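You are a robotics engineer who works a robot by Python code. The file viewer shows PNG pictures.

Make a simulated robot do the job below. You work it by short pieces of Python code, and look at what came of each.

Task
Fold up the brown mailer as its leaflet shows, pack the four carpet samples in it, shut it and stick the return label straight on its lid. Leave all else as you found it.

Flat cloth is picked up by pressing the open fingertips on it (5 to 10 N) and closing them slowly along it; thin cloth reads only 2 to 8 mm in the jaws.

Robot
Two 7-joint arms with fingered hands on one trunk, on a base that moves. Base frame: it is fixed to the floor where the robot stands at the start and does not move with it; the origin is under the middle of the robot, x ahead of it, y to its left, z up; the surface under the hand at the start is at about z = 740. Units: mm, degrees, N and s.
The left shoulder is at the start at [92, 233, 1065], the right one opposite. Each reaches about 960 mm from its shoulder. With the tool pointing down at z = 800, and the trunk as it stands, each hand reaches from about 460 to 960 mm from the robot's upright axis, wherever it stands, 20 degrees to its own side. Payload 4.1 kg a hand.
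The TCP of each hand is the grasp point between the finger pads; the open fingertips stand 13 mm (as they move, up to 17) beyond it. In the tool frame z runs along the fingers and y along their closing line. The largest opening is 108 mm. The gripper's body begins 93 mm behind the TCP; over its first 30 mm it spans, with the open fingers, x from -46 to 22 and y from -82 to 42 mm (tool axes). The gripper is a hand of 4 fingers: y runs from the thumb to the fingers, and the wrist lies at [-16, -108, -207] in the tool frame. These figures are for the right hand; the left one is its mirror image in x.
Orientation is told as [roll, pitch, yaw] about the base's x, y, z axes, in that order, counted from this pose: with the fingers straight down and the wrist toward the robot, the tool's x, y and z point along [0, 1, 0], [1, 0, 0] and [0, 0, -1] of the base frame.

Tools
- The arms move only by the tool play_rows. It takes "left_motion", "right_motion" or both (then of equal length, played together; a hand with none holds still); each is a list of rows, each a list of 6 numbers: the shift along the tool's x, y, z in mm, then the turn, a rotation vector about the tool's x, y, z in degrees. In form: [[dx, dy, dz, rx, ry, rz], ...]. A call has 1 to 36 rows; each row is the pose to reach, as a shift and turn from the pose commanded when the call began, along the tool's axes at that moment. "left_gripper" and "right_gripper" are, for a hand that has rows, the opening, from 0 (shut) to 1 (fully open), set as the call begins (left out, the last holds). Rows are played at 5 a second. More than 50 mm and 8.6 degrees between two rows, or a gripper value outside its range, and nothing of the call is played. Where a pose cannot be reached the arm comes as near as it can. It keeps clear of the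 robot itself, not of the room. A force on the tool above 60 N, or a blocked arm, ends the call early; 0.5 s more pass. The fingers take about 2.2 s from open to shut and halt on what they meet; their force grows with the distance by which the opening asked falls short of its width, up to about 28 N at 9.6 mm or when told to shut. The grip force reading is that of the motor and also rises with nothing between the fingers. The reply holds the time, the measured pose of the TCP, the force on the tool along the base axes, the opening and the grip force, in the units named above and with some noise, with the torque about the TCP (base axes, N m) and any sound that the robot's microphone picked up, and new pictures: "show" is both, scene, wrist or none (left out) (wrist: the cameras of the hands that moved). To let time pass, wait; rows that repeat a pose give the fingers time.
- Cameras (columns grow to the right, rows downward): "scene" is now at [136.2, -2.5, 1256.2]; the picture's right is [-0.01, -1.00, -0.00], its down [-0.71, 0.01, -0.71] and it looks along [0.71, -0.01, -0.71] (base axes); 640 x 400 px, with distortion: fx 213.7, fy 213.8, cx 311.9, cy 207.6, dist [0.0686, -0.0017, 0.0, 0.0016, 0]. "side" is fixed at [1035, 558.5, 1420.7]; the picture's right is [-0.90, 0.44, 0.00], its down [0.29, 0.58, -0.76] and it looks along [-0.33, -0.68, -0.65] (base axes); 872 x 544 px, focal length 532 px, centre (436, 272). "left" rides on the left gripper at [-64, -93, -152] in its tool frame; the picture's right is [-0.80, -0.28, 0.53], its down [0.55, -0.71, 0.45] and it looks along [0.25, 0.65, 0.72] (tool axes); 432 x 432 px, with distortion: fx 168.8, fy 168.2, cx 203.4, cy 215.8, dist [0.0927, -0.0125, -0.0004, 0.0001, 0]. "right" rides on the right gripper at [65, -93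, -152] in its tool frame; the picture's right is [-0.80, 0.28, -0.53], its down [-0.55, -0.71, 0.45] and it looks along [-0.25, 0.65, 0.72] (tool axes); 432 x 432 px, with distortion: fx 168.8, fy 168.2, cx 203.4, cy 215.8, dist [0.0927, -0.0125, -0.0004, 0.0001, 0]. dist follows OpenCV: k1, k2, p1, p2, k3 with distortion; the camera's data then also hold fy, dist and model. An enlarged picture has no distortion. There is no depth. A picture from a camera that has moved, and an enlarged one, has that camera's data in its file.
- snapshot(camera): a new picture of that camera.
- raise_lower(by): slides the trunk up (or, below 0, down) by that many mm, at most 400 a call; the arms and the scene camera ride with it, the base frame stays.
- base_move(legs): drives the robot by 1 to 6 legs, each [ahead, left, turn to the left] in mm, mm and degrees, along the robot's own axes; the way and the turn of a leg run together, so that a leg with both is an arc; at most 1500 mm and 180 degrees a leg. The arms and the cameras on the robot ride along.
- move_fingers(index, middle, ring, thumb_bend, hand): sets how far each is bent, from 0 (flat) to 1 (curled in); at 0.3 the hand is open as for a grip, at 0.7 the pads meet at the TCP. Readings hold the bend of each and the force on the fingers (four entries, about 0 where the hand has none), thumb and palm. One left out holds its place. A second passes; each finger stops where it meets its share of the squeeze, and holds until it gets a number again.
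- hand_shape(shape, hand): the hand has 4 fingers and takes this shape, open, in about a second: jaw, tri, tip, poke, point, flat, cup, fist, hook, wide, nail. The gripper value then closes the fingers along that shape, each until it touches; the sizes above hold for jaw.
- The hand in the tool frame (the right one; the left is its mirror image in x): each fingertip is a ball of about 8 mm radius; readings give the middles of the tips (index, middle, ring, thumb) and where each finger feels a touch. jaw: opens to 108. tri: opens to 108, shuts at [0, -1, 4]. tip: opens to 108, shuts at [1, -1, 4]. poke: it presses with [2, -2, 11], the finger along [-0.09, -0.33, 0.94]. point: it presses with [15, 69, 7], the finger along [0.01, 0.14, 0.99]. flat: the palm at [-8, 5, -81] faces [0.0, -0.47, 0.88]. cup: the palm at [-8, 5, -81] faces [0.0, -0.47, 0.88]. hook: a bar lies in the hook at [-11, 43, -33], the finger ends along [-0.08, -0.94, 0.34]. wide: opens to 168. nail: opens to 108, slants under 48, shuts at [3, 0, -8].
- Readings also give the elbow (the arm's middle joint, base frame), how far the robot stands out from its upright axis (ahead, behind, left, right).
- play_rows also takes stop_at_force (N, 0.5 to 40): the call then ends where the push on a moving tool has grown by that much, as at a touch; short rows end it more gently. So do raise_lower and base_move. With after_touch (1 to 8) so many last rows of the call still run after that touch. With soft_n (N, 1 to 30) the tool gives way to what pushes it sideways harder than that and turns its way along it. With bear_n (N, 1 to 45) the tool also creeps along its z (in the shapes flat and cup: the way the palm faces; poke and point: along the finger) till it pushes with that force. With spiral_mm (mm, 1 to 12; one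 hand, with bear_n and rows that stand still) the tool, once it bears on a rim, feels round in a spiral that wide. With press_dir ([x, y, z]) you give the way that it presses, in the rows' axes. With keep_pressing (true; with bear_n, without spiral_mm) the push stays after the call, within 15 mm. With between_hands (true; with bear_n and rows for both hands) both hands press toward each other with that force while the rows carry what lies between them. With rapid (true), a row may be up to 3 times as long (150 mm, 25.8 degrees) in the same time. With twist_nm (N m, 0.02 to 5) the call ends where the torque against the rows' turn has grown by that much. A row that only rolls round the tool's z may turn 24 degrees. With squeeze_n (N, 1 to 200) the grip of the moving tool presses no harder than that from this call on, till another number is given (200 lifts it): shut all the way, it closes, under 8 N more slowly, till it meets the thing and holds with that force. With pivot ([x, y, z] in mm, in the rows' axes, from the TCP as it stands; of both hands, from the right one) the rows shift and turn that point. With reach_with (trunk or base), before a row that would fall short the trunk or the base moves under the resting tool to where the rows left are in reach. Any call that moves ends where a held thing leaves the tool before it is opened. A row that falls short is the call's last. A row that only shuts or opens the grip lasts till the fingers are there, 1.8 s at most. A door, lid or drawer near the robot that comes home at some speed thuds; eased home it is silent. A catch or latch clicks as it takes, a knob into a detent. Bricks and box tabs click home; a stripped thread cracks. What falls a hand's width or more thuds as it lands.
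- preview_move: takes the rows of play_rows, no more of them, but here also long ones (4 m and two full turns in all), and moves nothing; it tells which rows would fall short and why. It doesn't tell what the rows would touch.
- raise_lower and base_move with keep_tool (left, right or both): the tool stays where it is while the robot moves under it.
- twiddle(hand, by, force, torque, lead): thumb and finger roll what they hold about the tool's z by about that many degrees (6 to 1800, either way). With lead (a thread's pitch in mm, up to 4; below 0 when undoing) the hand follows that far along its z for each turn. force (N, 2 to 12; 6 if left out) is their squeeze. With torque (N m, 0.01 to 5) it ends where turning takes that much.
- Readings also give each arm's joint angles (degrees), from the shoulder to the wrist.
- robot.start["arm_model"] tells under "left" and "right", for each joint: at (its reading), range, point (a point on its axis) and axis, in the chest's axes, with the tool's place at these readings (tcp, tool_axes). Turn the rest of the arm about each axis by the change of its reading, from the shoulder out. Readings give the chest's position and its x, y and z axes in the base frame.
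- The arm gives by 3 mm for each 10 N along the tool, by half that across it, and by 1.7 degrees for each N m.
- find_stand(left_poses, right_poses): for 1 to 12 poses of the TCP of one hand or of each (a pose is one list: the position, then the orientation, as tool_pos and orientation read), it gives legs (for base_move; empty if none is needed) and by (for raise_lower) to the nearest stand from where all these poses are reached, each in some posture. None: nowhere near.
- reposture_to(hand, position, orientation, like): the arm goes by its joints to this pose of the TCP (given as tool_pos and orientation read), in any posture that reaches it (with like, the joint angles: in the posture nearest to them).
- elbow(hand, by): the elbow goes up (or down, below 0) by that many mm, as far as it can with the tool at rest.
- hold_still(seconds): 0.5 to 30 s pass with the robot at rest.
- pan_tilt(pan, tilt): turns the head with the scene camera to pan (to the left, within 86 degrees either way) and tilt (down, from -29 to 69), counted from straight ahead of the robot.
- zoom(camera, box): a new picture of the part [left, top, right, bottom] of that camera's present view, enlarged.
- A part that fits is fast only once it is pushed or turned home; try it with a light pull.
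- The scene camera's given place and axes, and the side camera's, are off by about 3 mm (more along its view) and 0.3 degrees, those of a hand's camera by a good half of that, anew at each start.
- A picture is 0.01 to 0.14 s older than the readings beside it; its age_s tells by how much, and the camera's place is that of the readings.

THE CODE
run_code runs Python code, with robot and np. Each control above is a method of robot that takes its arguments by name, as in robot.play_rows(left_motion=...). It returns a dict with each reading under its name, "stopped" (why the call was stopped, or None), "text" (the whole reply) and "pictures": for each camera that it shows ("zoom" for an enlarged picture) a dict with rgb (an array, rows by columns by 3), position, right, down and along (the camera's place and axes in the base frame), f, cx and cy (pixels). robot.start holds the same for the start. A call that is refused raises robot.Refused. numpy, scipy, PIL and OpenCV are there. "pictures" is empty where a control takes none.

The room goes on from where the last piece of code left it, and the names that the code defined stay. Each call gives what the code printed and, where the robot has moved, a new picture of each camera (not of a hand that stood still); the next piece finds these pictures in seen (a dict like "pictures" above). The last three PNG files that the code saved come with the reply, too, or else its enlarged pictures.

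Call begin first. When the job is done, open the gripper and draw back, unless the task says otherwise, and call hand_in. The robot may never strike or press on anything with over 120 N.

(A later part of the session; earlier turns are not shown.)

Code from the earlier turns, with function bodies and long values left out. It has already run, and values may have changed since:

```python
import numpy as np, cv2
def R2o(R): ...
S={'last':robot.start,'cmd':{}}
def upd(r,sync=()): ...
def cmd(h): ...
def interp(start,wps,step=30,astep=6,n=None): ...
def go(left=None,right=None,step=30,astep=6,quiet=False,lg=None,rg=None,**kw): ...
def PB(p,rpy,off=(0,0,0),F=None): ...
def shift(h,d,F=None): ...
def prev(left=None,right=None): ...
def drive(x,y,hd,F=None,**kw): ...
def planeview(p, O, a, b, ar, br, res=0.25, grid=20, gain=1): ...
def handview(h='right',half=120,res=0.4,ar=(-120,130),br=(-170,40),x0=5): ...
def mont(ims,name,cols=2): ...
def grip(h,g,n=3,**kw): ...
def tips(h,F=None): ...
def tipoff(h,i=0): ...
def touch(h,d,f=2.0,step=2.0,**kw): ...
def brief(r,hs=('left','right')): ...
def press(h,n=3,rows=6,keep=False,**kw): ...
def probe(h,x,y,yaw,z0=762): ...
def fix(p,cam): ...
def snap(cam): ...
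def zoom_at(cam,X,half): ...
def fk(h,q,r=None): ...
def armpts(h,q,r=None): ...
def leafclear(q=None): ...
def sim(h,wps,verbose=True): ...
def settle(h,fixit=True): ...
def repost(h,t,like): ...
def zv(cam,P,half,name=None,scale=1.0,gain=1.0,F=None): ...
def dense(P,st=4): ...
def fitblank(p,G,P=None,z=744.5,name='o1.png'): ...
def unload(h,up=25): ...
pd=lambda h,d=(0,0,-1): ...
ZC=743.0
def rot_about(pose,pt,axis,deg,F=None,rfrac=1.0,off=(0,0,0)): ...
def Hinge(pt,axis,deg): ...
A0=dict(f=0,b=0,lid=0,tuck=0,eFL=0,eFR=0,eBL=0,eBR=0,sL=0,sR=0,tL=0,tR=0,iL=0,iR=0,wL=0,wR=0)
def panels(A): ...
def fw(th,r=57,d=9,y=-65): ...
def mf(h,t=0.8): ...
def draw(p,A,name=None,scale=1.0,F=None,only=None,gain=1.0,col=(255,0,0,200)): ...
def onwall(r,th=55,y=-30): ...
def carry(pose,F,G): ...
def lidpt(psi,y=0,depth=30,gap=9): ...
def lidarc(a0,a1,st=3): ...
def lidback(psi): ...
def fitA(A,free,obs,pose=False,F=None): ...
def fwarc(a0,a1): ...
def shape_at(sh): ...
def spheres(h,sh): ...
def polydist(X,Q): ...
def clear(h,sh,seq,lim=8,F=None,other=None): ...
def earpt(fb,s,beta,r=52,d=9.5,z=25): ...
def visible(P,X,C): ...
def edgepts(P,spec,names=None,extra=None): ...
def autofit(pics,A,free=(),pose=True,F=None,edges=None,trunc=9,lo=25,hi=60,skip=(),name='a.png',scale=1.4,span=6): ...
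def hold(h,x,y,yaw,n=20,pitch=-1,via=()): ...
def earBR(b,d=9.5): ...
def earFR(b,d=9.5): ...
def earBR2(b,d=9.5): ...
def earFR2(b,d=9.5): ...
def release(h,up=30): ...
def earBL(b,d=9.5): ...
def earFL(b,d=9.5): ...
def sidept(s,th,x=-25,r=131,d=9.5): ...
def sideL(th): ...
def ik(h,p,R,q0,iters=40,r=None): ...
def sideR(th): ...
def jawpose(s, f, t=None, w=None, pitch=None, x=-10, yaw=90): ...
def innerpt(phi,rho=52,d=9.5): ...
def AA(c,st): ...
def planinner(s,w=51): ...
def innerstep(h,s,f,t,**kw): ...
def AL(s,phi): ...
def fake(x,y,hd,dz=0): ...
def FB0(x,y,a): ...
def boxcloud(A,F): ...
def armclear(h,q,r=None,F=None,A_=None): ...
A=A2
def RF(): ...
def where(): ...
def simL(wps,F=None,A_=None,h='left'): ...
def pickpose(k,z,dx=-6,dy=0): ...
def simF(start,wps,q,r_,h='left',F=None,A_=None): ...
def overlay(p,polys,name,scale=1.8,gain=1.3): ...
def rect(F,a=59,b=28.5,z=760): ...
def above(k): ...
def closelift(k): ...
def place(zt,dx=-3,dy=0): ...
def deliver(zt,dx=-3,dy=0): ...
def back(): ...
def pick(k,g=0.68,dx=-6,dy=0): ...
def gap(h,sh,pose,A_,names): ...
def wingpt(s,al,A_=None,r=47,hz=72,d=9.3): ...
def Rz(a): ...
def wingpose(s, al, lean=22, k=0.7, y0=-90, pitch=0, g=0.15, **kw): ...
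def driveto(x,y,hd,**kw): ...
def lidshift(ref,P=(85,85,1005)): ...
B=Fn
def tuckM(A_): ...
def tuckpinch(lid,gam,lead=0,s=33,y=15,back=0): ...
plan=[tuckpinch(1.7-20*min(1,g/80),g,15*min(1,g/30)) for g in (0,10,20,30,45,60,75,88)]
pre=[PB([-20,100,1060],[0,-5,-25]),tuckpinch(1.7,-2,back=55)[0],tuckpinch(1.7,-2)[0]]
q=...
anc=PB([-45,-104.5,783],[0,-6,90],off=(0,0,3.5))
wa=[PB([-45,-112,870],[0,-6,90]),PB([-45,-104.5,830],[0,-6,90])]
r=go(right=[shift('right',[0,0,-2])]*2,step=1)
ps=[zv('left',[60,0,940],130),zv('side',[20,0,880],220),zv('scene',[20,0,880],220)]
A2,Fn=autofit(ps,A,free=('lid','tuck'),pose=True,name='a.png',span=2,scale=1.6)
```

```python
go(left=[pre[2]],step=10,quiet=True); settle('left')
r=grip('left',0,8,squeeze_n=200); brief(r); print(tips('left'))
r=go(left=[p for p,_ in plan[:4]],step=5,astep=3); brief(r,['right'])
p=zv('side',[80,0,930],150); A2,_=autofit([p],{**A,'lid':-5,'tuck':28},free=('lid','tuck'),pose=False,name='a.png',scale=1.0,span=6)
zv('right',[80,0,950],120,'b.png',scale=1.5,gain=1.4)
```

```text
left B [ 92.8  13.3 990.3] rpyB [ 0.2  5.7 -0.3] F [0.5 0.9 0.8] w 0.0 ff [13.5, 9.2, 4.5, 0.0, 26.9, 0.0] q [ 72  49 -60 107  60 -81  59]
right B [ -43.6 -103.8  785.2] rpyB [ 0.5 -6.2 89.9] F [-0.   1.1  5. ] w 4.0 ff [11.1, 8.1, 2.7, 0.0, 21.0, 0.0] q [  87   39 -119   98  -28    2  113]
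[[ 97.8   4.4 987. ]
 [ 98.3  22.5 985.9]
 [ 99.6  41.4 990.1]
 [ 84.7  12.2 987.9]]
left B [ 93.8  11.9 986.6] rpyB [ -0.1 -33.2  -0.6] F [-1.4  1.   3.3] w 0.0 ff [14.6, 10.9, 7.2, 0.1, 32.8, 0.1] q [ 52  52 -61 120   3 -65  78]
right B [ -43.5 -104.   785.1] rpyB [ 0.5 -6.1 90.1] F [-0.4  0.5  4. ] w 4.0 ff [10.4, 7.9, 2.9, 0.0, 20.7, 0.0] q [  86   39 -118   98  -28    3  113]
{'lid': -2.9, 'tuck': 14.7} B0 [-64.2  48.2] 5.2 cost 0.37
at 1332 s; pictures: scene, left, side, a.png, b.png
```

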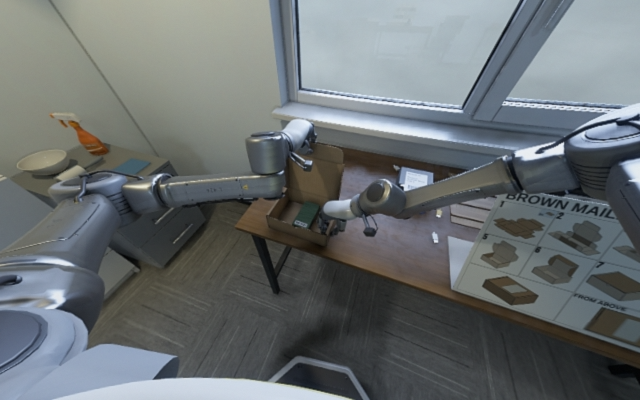

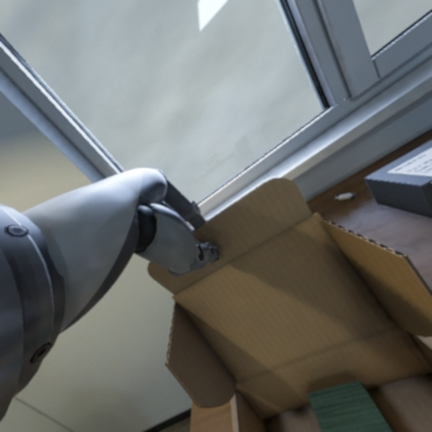

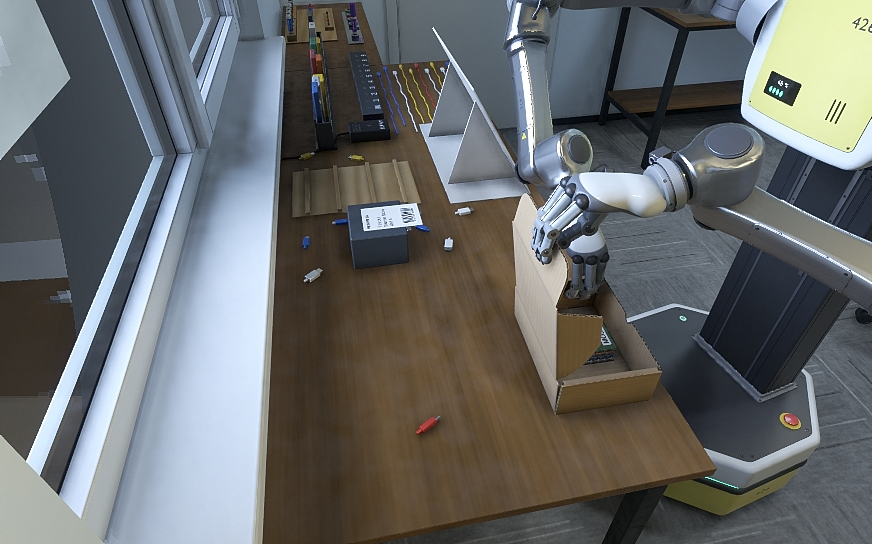

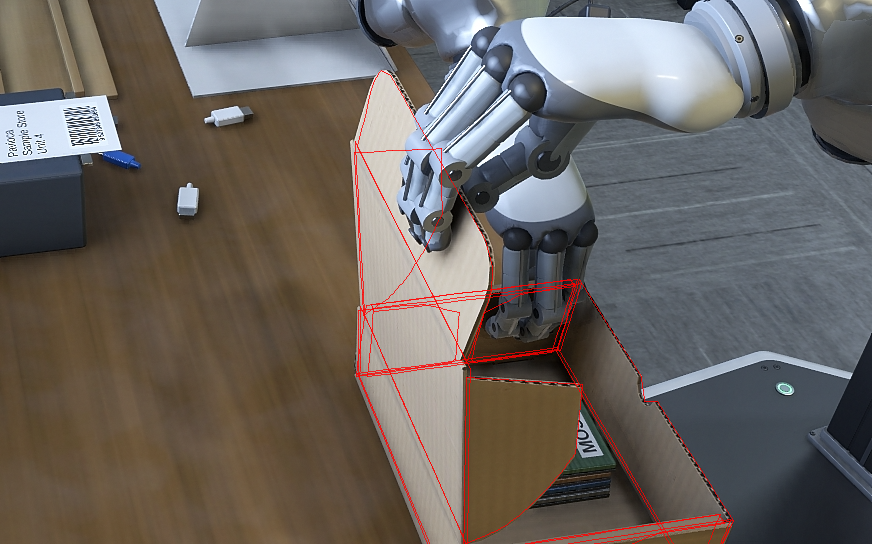

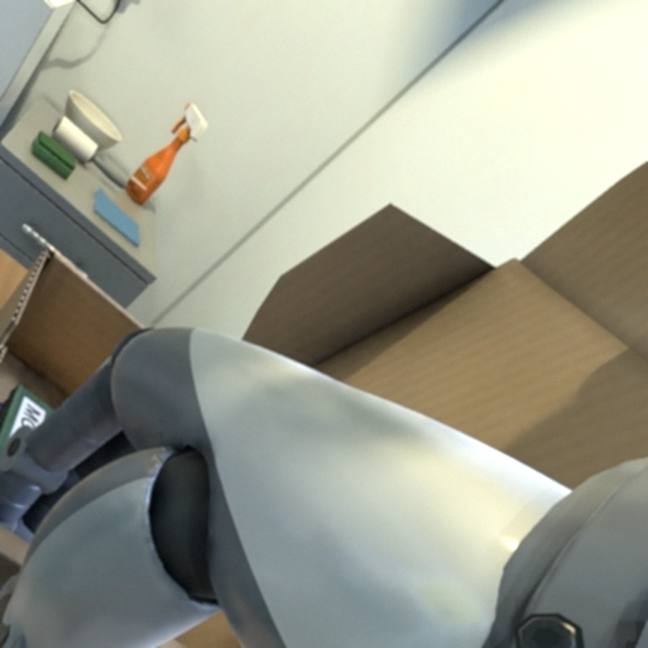

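```python
def fitlt(l,t,name='a.png',span=5,extra=()):
    p=zv('side',[50,0,900],170); A2,_=autofit([p]+list(extra),{**A,'lid':l,'tuck':t},free=('lid','tuck'),pose=False,name=name,scale=1.0,span=span); return A2
r=go(left=[tuckpinch(-9,45,10)[0],tuckpinch(-13,60,8)[0]],step=5,astep=3); brief(r,['right'])
A2=fitlt(-11,48); print(tips('left'))
```

```text
left B [ 99.3  14.4 977. ] rpyB [  0.3 -49.7  -0.5] F [-0.3  3.3  9.2] w 0.0 ff [15.3, 14.0, 6.9, 0.0, 31.0, 0.0] q [ 41  47 -58 114 -26 -55  86]
right B [ -43.5 -104.   785. ] rpyB [ 0.5 -6.1 90.1] F [ 1.  -0.5  4.9] w 4.0 ff [10.4, 7.6, 2.9, 0.1, 21.1, 0.0] q [  86   39 -118   97  -28    3  113]
{'lid': -11.4, 'tuck': 53.4} B0 [-64.2  48.2] 5.2 cost 0.42
[[105.9   3.8 978.9]
 [107.5  22.  977.6]
 [105.1  41.8 984.2]
 [ 96.7  13.4 971.4]]
at 1334 s; pictures: scene, left, side, a.png
```

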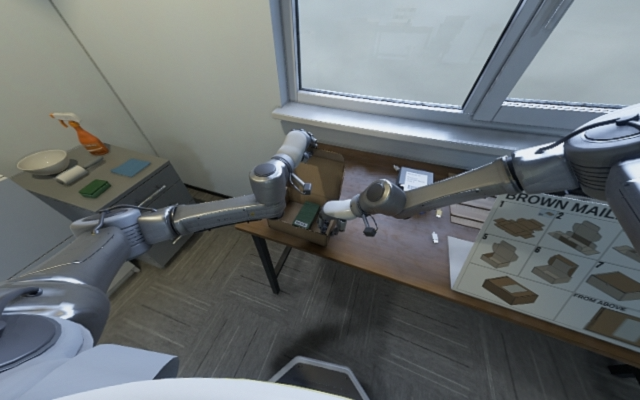

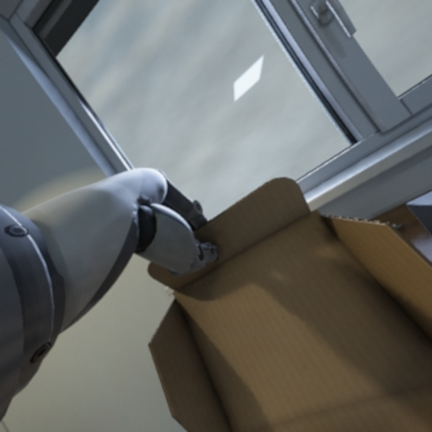

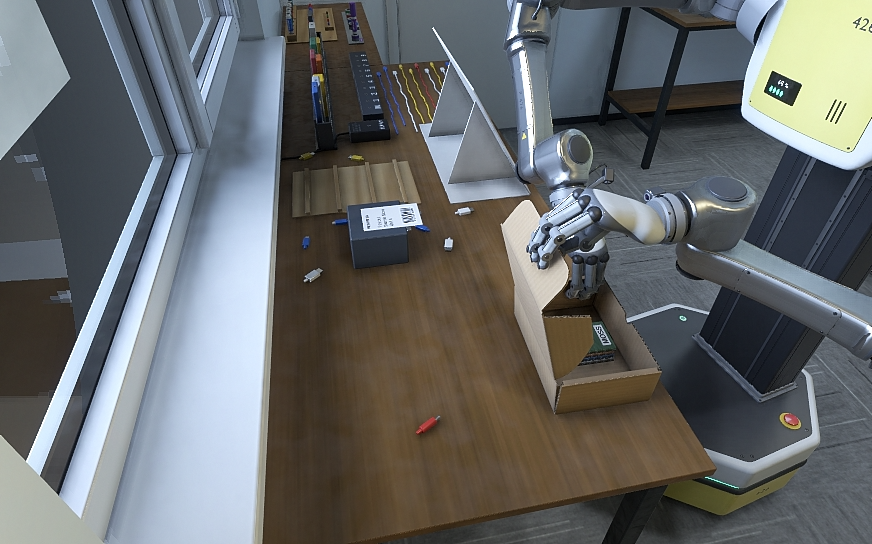

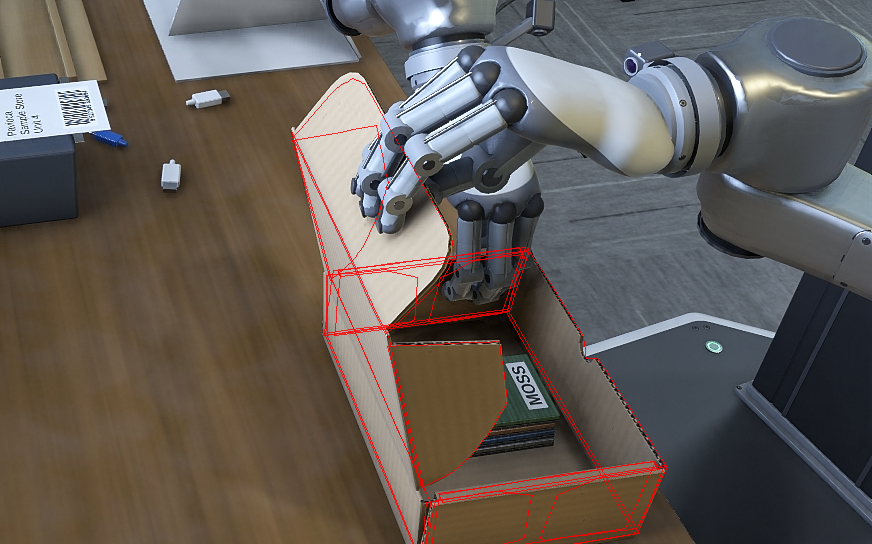

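```python
r=go(left=[tuckpinch(-15,75,6)[0],tuckpinch(-16,90,5)[0]],step=4,astep=3); brief(r,['right'])
A2=fitlt(-15,85); print(tips('left'))
```

```text
left B [ 96.8  13.8 957.9] rpyB [  0.4 -73.5  -0.6] F [ 0.3 -1.2  6. ] w 0.0 ff [13.3, 12.3, 5.5, 0.0, 25.7, 0.1] q [ 30  40 -51  98 -76 -46 119]
right B [ -45.3 -104.9  784.8] rpyB [ 0.5 -6.2 90. ] F [0.3 0.6 4.7] w 3.6 ff [9.9, 8.0, 2.8, 0.1, 19.9, 0.0] q [  86   39 -118   98  -28    3  113]
{'lid': -14.3, 'tuck': 81.4} B0 [-64.2  48.2] 5.2 cost 0.38
[[102.7   6.  962.2]
 [102.6  20.6 962.9]
 [ 98.9  41.9 964.6]
 [ 97.8  13.3 950.8]]
at 1337 s; pictures: scene, left, side, a.png
```

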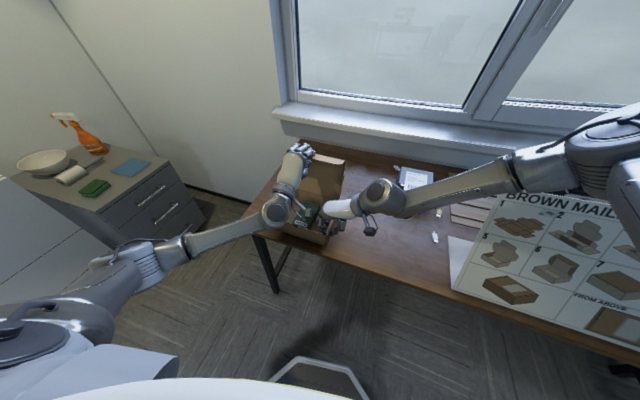

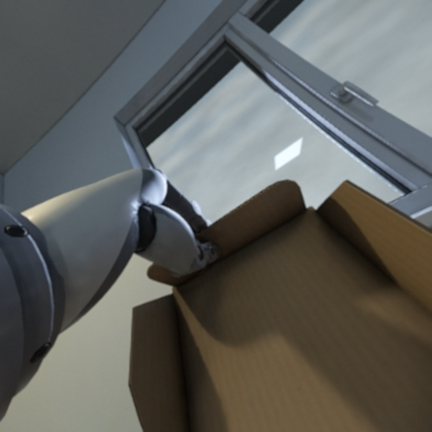

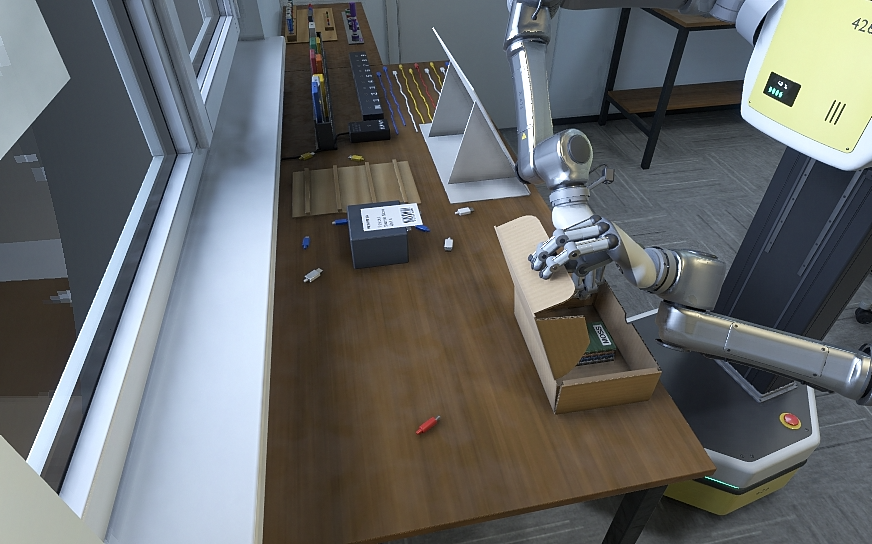

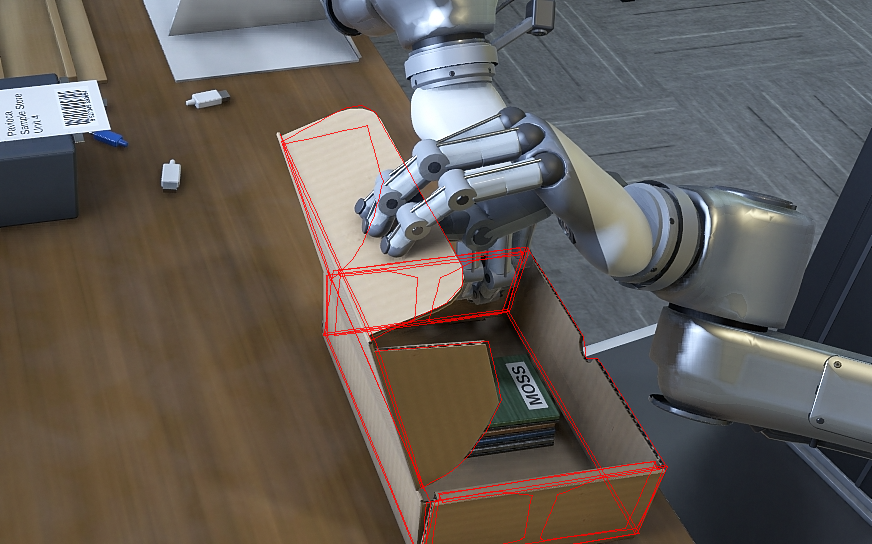

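```python
r=go(left=[tuckpinch(-16,97,3)[0]],step=3,astep=2)
A2=fitlt(-15,88,name=None,span=3)
r=go(left=[tuckpinch(-9,80,-4)[0],tuckpinch(-2,60,-5)[0]],step=4,astep=3)
A2=fitlt(-1,54,name=None,span=3)
r=grip('left',0.35,4); brief(r)
r=go(left=[tuckpinch(-2,60,-5,back=60)[0]],step=10)
A2=fitlt(0,52,extra=[zv('left',[60,0,940],130)])
```

```text
left B [ 95.2  12.5 954.3] rpyB [  1.5 -79.1  -1.6] F [-0.8  0.1  5.9] w 0.0 ff [13.5, 11.2, 5.6, 0.1, 24.3, 0.0] q [ 30  40 -52  94 -86 -49 127]
{'lid': -14.7, 'tuck': 88.1} B0 [-64.2  48.2] 5.2 cost 0.37
left B [ 69.7  13.3 975. ] rpyB [ -0.2 -47.7  -0.2] F [0.2 0.5 0.2] w 0.0 ff [12.8, 11.3, 3.8, 0.0, 27.0, 0.1] q [ 37  48 -56 120 -24 -58  82]
{'lid': -0.8, 'tuck': 56.1} B0 [-64.2  48.2] 5.2 cost 0.41
left B [ 69.6  13.3 975. ] rpyB [ -0.4 -47.7   0.1] F [-0.  -0.7  0.9] w 37.1 ff [0.1, 0.0, 0.0, 0.0, 0.1, 0.0] q [ 37  48 -56 120 -24 -59  82]
right B [ -45.1 -104.9  784.6] rpyB [ 0.6 -6.  90. ] F [0.5 0.1 4.4] w 3.9 ff [9.3, 7.5, 3.5, 0.1, 20.3, 0.1] q [  86   39 -118   98  -28    3  113]
left B [  20.9   13.4 1011.3] rpyB [ -0.4 -47.7   0.1] F [ 0.2 -0.2 -0.2] w 37.2 ff [0.0, 0.1, 0.0, 0.1, 0.1, 0.0] q [ 37  52 -55 131 -21 -66  80]
{'lid': -0.7, 'tuck': 58.1} B0 [-64.2  48.2] 5.2 cost 0.4
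at 1345 s; pictures: scene, left, side, a.png
```

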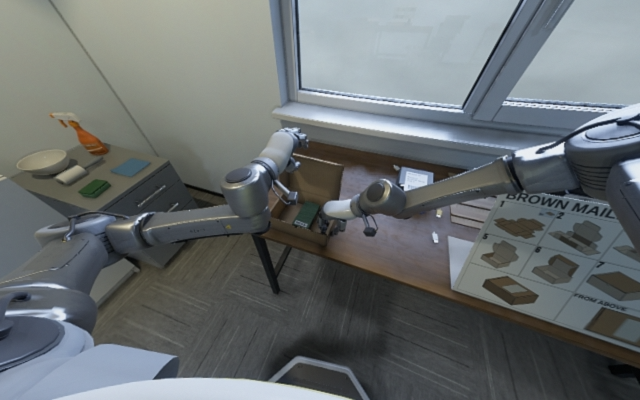

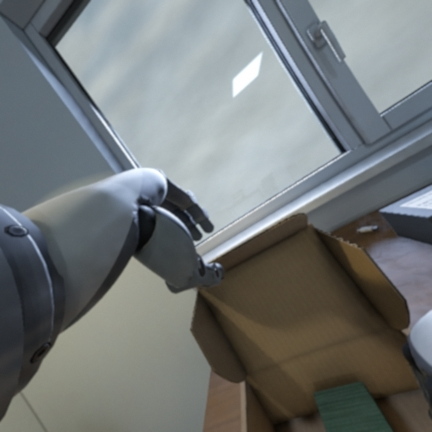

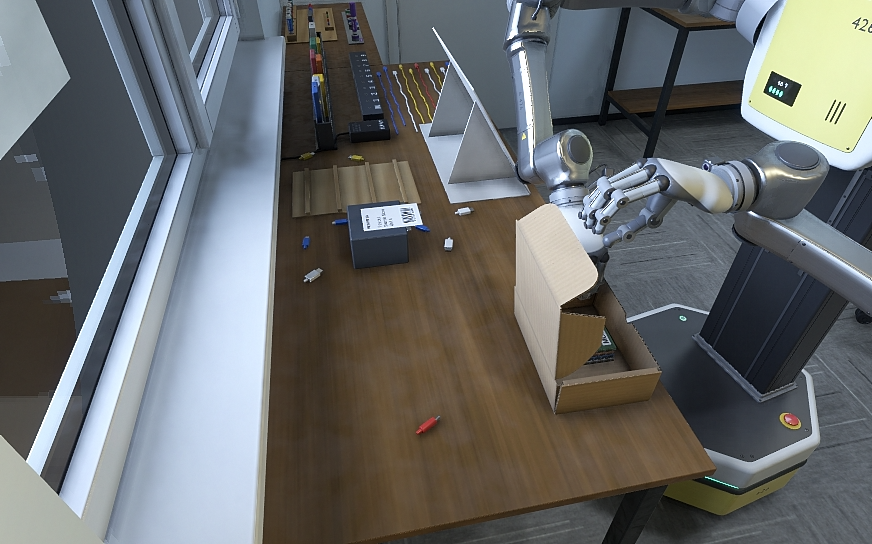

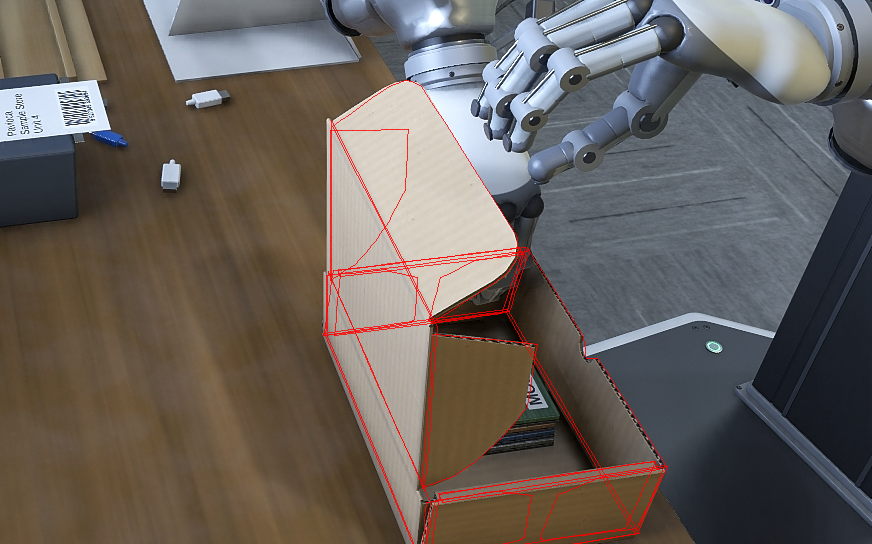

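```python
go(right=[shift('right',[0,0,1.5])],quiet=True)
r=grip('right',0.3,4); brief(r,['right'])
go(right=[PB([-45,-106,850],[0,-6,90]),PB([-20,-190,900],[0,-6,80])],step=12)
go(left=[PB([10,0,1040],[0,-20,0]),PB([50,-20,1040],[0,3,0])],lg=0.42,step=15)
A.update(lid=-0.7,tuck=57)
ps=[zv('left',[0,0,830],150),zv('right',[10,0,860],170),zv('side',[20,0,860],200),zv('scene',[20,0,860],200)]
A2,Fn=autofit(ps[:3],A,free=('f','b','lid','tuck'),pose=True,name='a.png',span=1.5,scale=2.0); draw(ps[1],A2,'b.png',1.8,F=Fn); draw(ps[2],A2,'c.png',1.0,F=Fn)
```

```text
right B [ -45.2 -104.5  784.6] rpyB [ 0.5 -6.1 89.9] F [-0.4 -0.   0. ] w 31.3 ff [0.0, 0.0, 0.0, 0.0, 0.0, 0.0] q [  86   39 -119   98  -28    2  113]
right B [ -20.6 -189.6  897.6] rpyB [ 0.5 -6.1 79.9] F [-0.4  0.2 -0.2] w 31.3 ff [0.0, 0.0, 0.0, 0.0, 0.0, 0.0] q [ 101   56 -126  112  -24    2  118]
left B [  49.9  -20.3 1037.1] rpyB [-0.1  3.  -0.1] F [-0.6  1.2  0.3] w 44.0 ff [0.0, 0.0, 0.0, 0.0, 0.1, 0.1] q [ 70  47 -50 117  57 -93  65]
{'f': 89.6, 'b': 83.7, 'lid': 0.6, 'tuck': 59.9} B0 [-63.9  44.1] 5.0 cost 0.44
at 1354 s; pictures: scene, right, left, side, a.png, b.png, c.png
```

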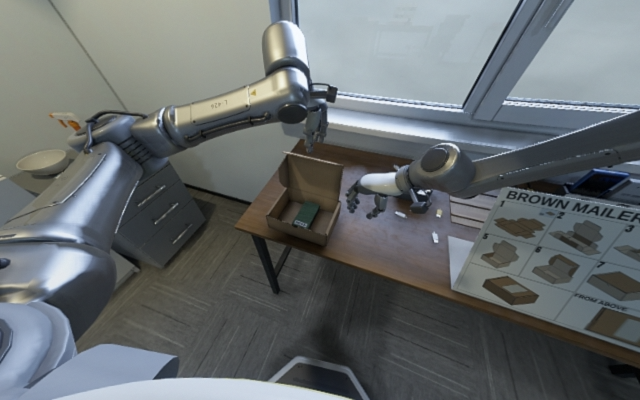

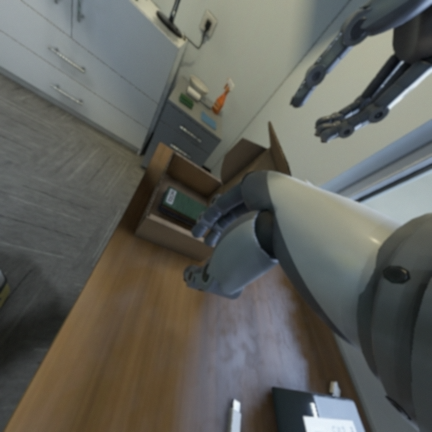

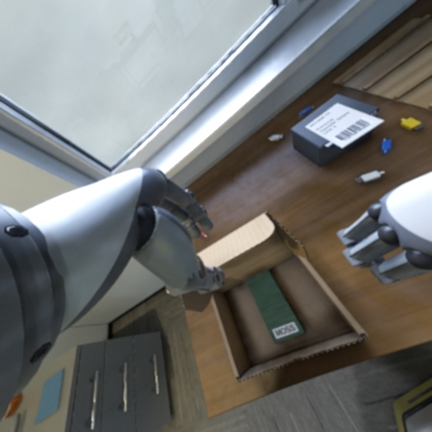

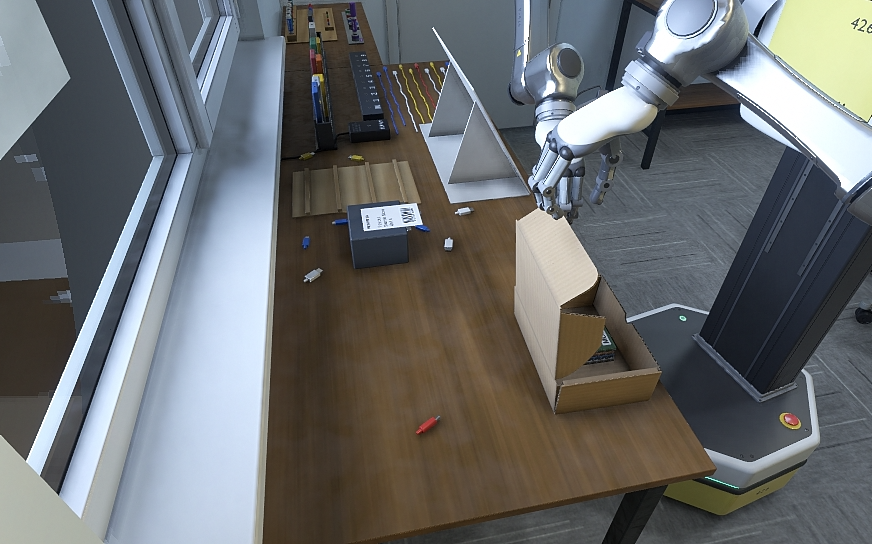

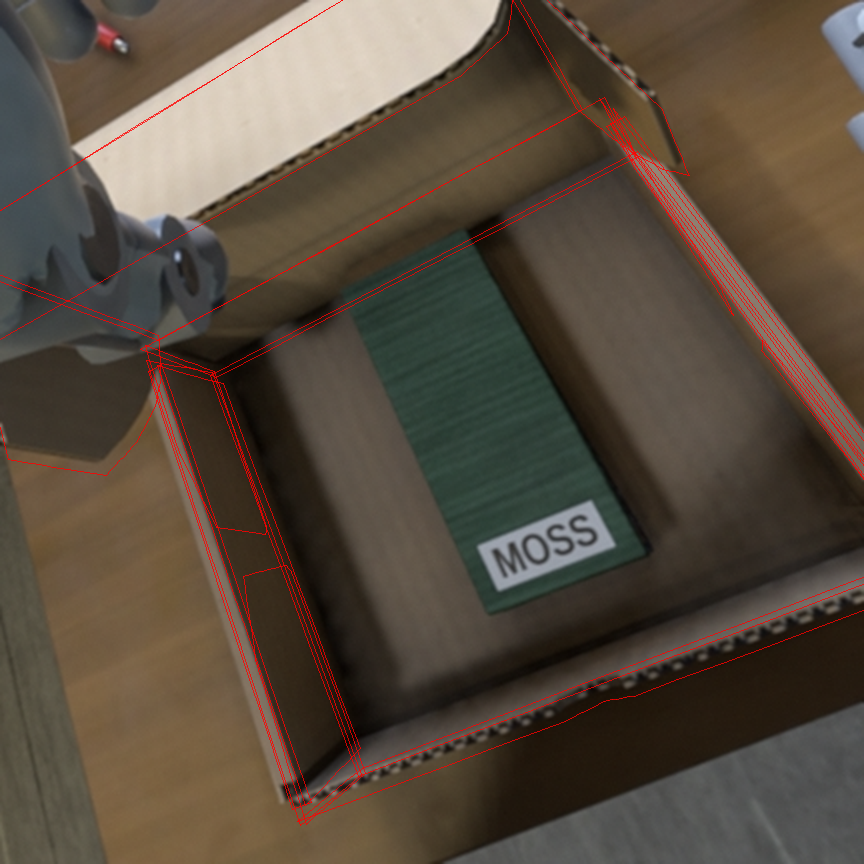

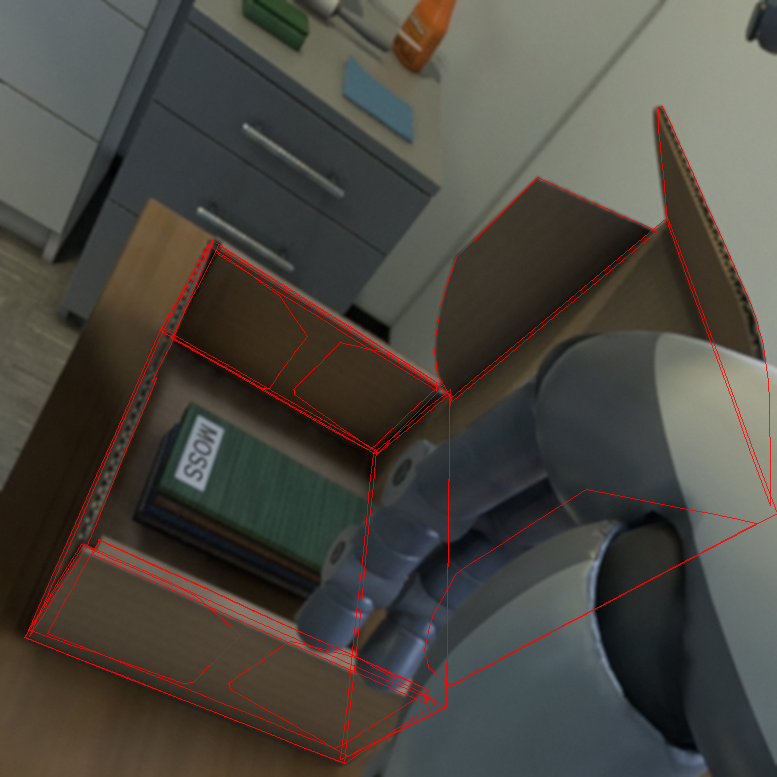

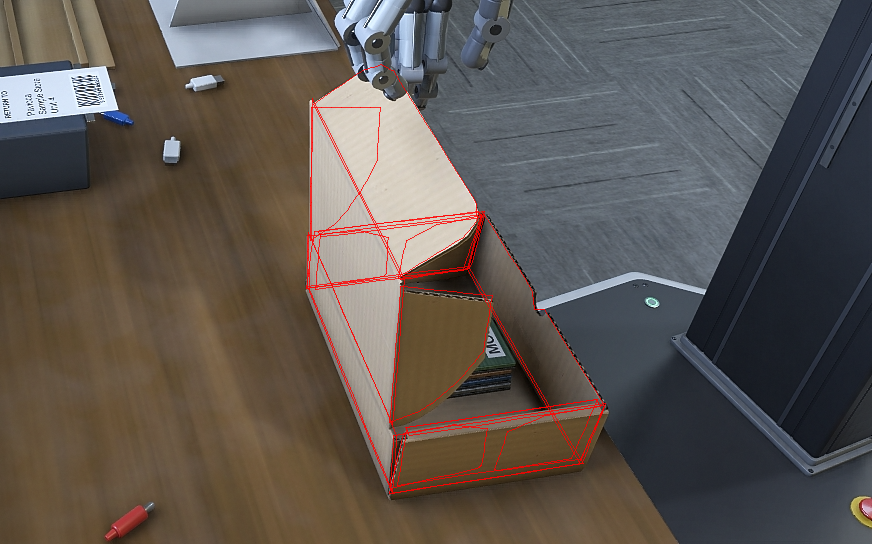

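```python
pl=zv('left',[0,0,830],200)
A2,Fn=autofit([pl],{**A,'b':84.4,'f':88,'lid':0,'tuck':58},free=('f','lid','tuck'),pose=True,name='a.png',span=1.5,scale=2.0,lo=15,hi=40)
def AB(beta,gam,b=None):
    b=A['b'] if b is None else b
    return {**A,'b':b,'lid':180-b-beta,'tuck':gam}
def thumbpt(beta,gam,s,y=-35,d=9.3,b=None):
    Ml,Mt=tuckM(AB(beta,gam,b)); return (Mt@np.array([286+s,y,ZC-d,1]))[:3]
def lidp(beta,L,y=-35,d=9.3,b=None):
    Ml,Mt=tuckM(AB(beta,0,b)); return (Ml@np.array([286-L,y,ZC-d,1]))[:3]
def thumbpose(beta,gam,s,pitch,w=45,**k):
    return PB(thumbpt(beta,gam,s,**k),[0,pitch,0],off=(3.5,-(w/2+7.7),2.8))
ph1=[(95.6,57,28,5),(90,61,28,5),(80,65,28,5),(70,68,28,3),(60,70,28,0),(50,72,28,-3)]
clear('left',('jaw',0.42),[(thumbpose(*a),AB(a[0],a[1])) for a in ph1],lim=12)
simL([thumbpose(*a) for a in ph1])
for a in ph1: print(a,np.round(thumbpt(*a[:3])))
```

```text
{'f': 87.8, 'lid': 0.8, 'tuck': 59.5} B0 [-57.2  45. ] 4.9 cost 0.29
  clear: tuck/t3:2@3
simL q [ 55  47 -60 130  34 -89  74] err 0.3 {'leaf': (472, 396), 'box': (154, 151), 'disp': (441, 402)}
(95.6, 57, 28, 5) [ 78. -35. 979.]
(90, 61, 28, 5) [ 60. -35. 976.]
(80, 65, 28, 5) [ 31. -35. 969.]
(70, 68, 28, 3) [  3. -35. 956.]
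(60, 70, 28, 0) [-21. -35. 940.]
(50, 72, 28, -3) [-42. -35. 919.]
at 1354 s; pictures: a.png
```

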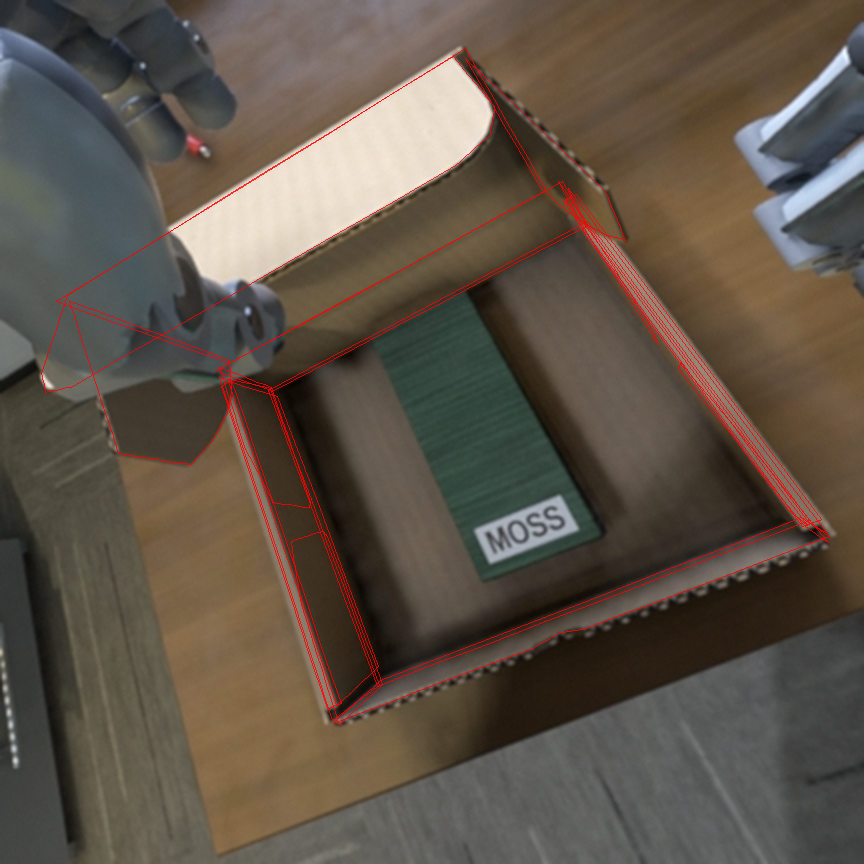

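```python
B=FB0(-62.6,45.8,5.1); A.update(b=84.4,f=88,lid=0,tuck=58)
p0=thumbpose(95.6,57,28,5)
go(left=[(p0[0]+np.array([0,0,20]),p0[1])],step=10,quiet=True); settle('left')
r=go(left=[thumbpose(*a) for a in ph1[:3]],step=4,stop_at_force=6); print(tips('left')[3])
A2=fitlt(15,64,span=3)
zv('right',[50,-100,820],60,'b.png',scale=1.5,gain=1.5)
```

```text
left B [ 60.4 -39.4 969.6] rpyB [ 0.1  5.1 -0.1] F [0.3 0.8 2.3] w 45.0 ff [0.1, 0.0, 0.0, 0.0, 1.9, 0.0] q [ 66  42 -56 114  52 -89  65]
[ 29.1 -35.5 969. ]
{'lid': 17.6, 'tuck': 60.5} B0 [-62.6  45.8] 5.1 cost 0.42
at 1362 s; pictures: scene, left, side, a.png, b.png
```

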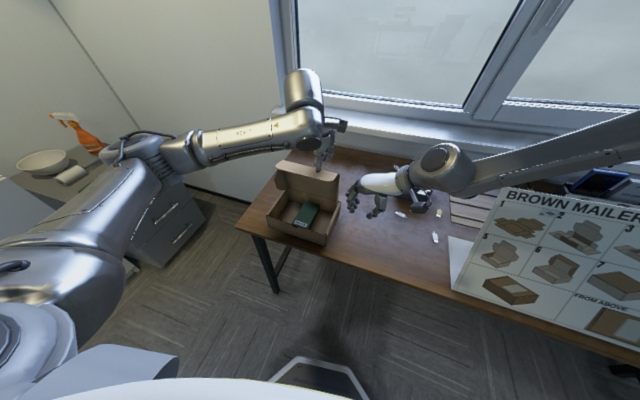

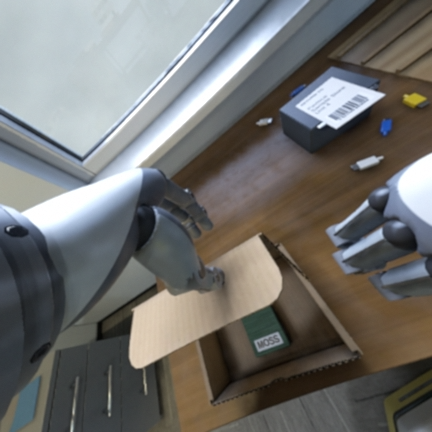

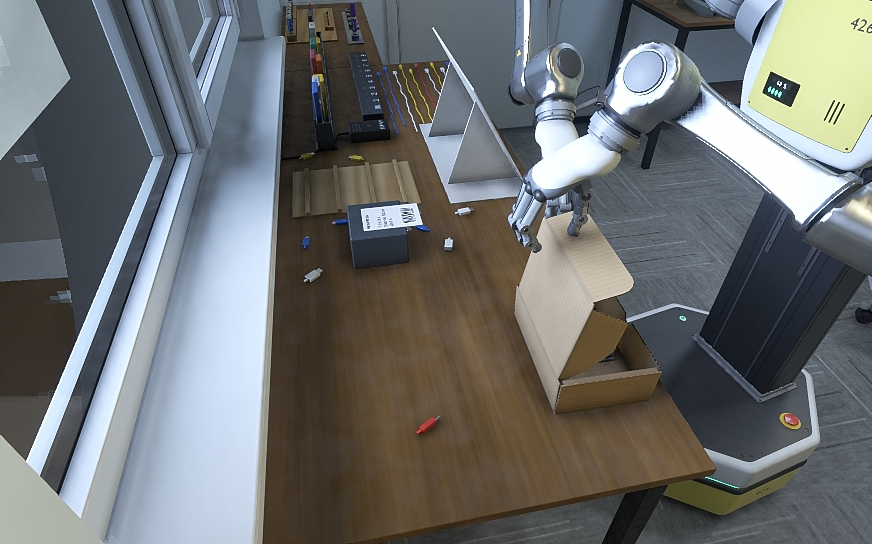

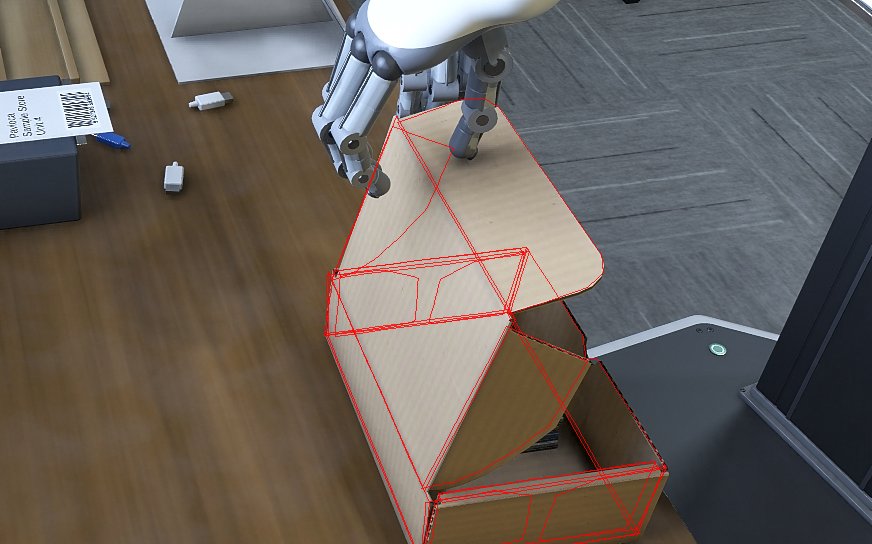

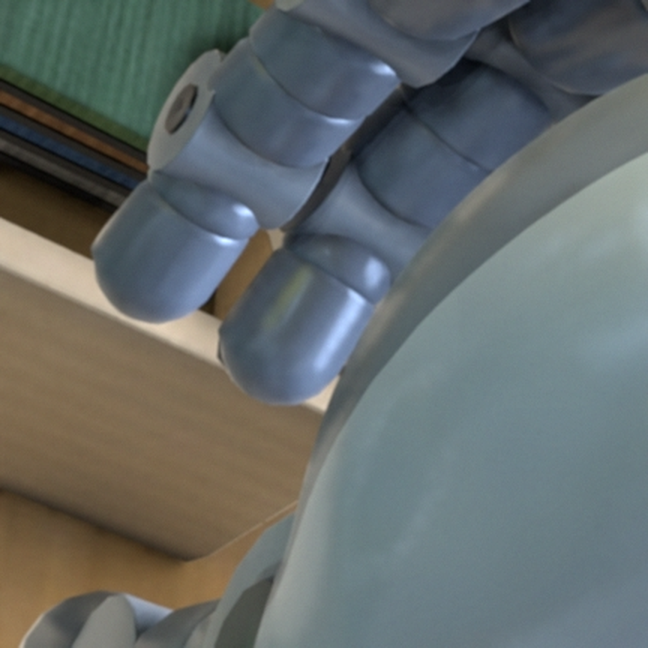

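```python
go(right=[PB([75,-200,880],[0,-6,80])],step=15,quiet=True)
for a in ((73,66,28,4),(66,68,28,2),(59,70,28,0)):
    r=go(left=[thumbpose(*a)],step=3,stop_at_force=5); print(tips('left')[3])
    if r['stopped'] or r['left_finger forces'][4]>5: break
A2=fitlt(35,66,span=4)
zv('right',[40,-100,820],70,'b.png',scale=1.5,gain=1.5); zv('side',[40,100,820],60,'c.png',gain=1.5)
```

```text
left B [ 42.1 -40.  961.7] rpyB [-0.1  4.2 -0.1] F [-0.1 -0.2  2.8] w 45.1 ff [0.0, 0.1, 0.0, 0.0, 2.5, 0.0] q [ 64  44 -56 118  50 -90  68]
[ 10.8 -36.2 960.6]
left B [ 23.2 -40.6 953.5] rpyB [-0.1  2.3 -0. ] F [0.2 1.4 1.7] w 46.2 ff [0.1, 0.0, 0.0, 0.0, 2.5, 0.1] q [ 62  45 -56 122  46 -90  70]
[ -8.  -36.8 951.3]
left B [  7.1 -41.  941.4] rpyB [ 0.1  0.2 -0. ] F [ 0.2 -0.6  2.5] w 44.9 ff [0.0, 0.0, 0.1, 0.0, 3.0, 0.0] q [ 59  46 -58 127  42 -91  72]
[-24.  -37.2 938.1]
{'lid': 39.9, 'tuck': 73.9} B0 [-62.6  45.8] 5.1 cost 0.44
at 1371 s; pictures: scene, right, left, side, a.png, b.png, c.png
```

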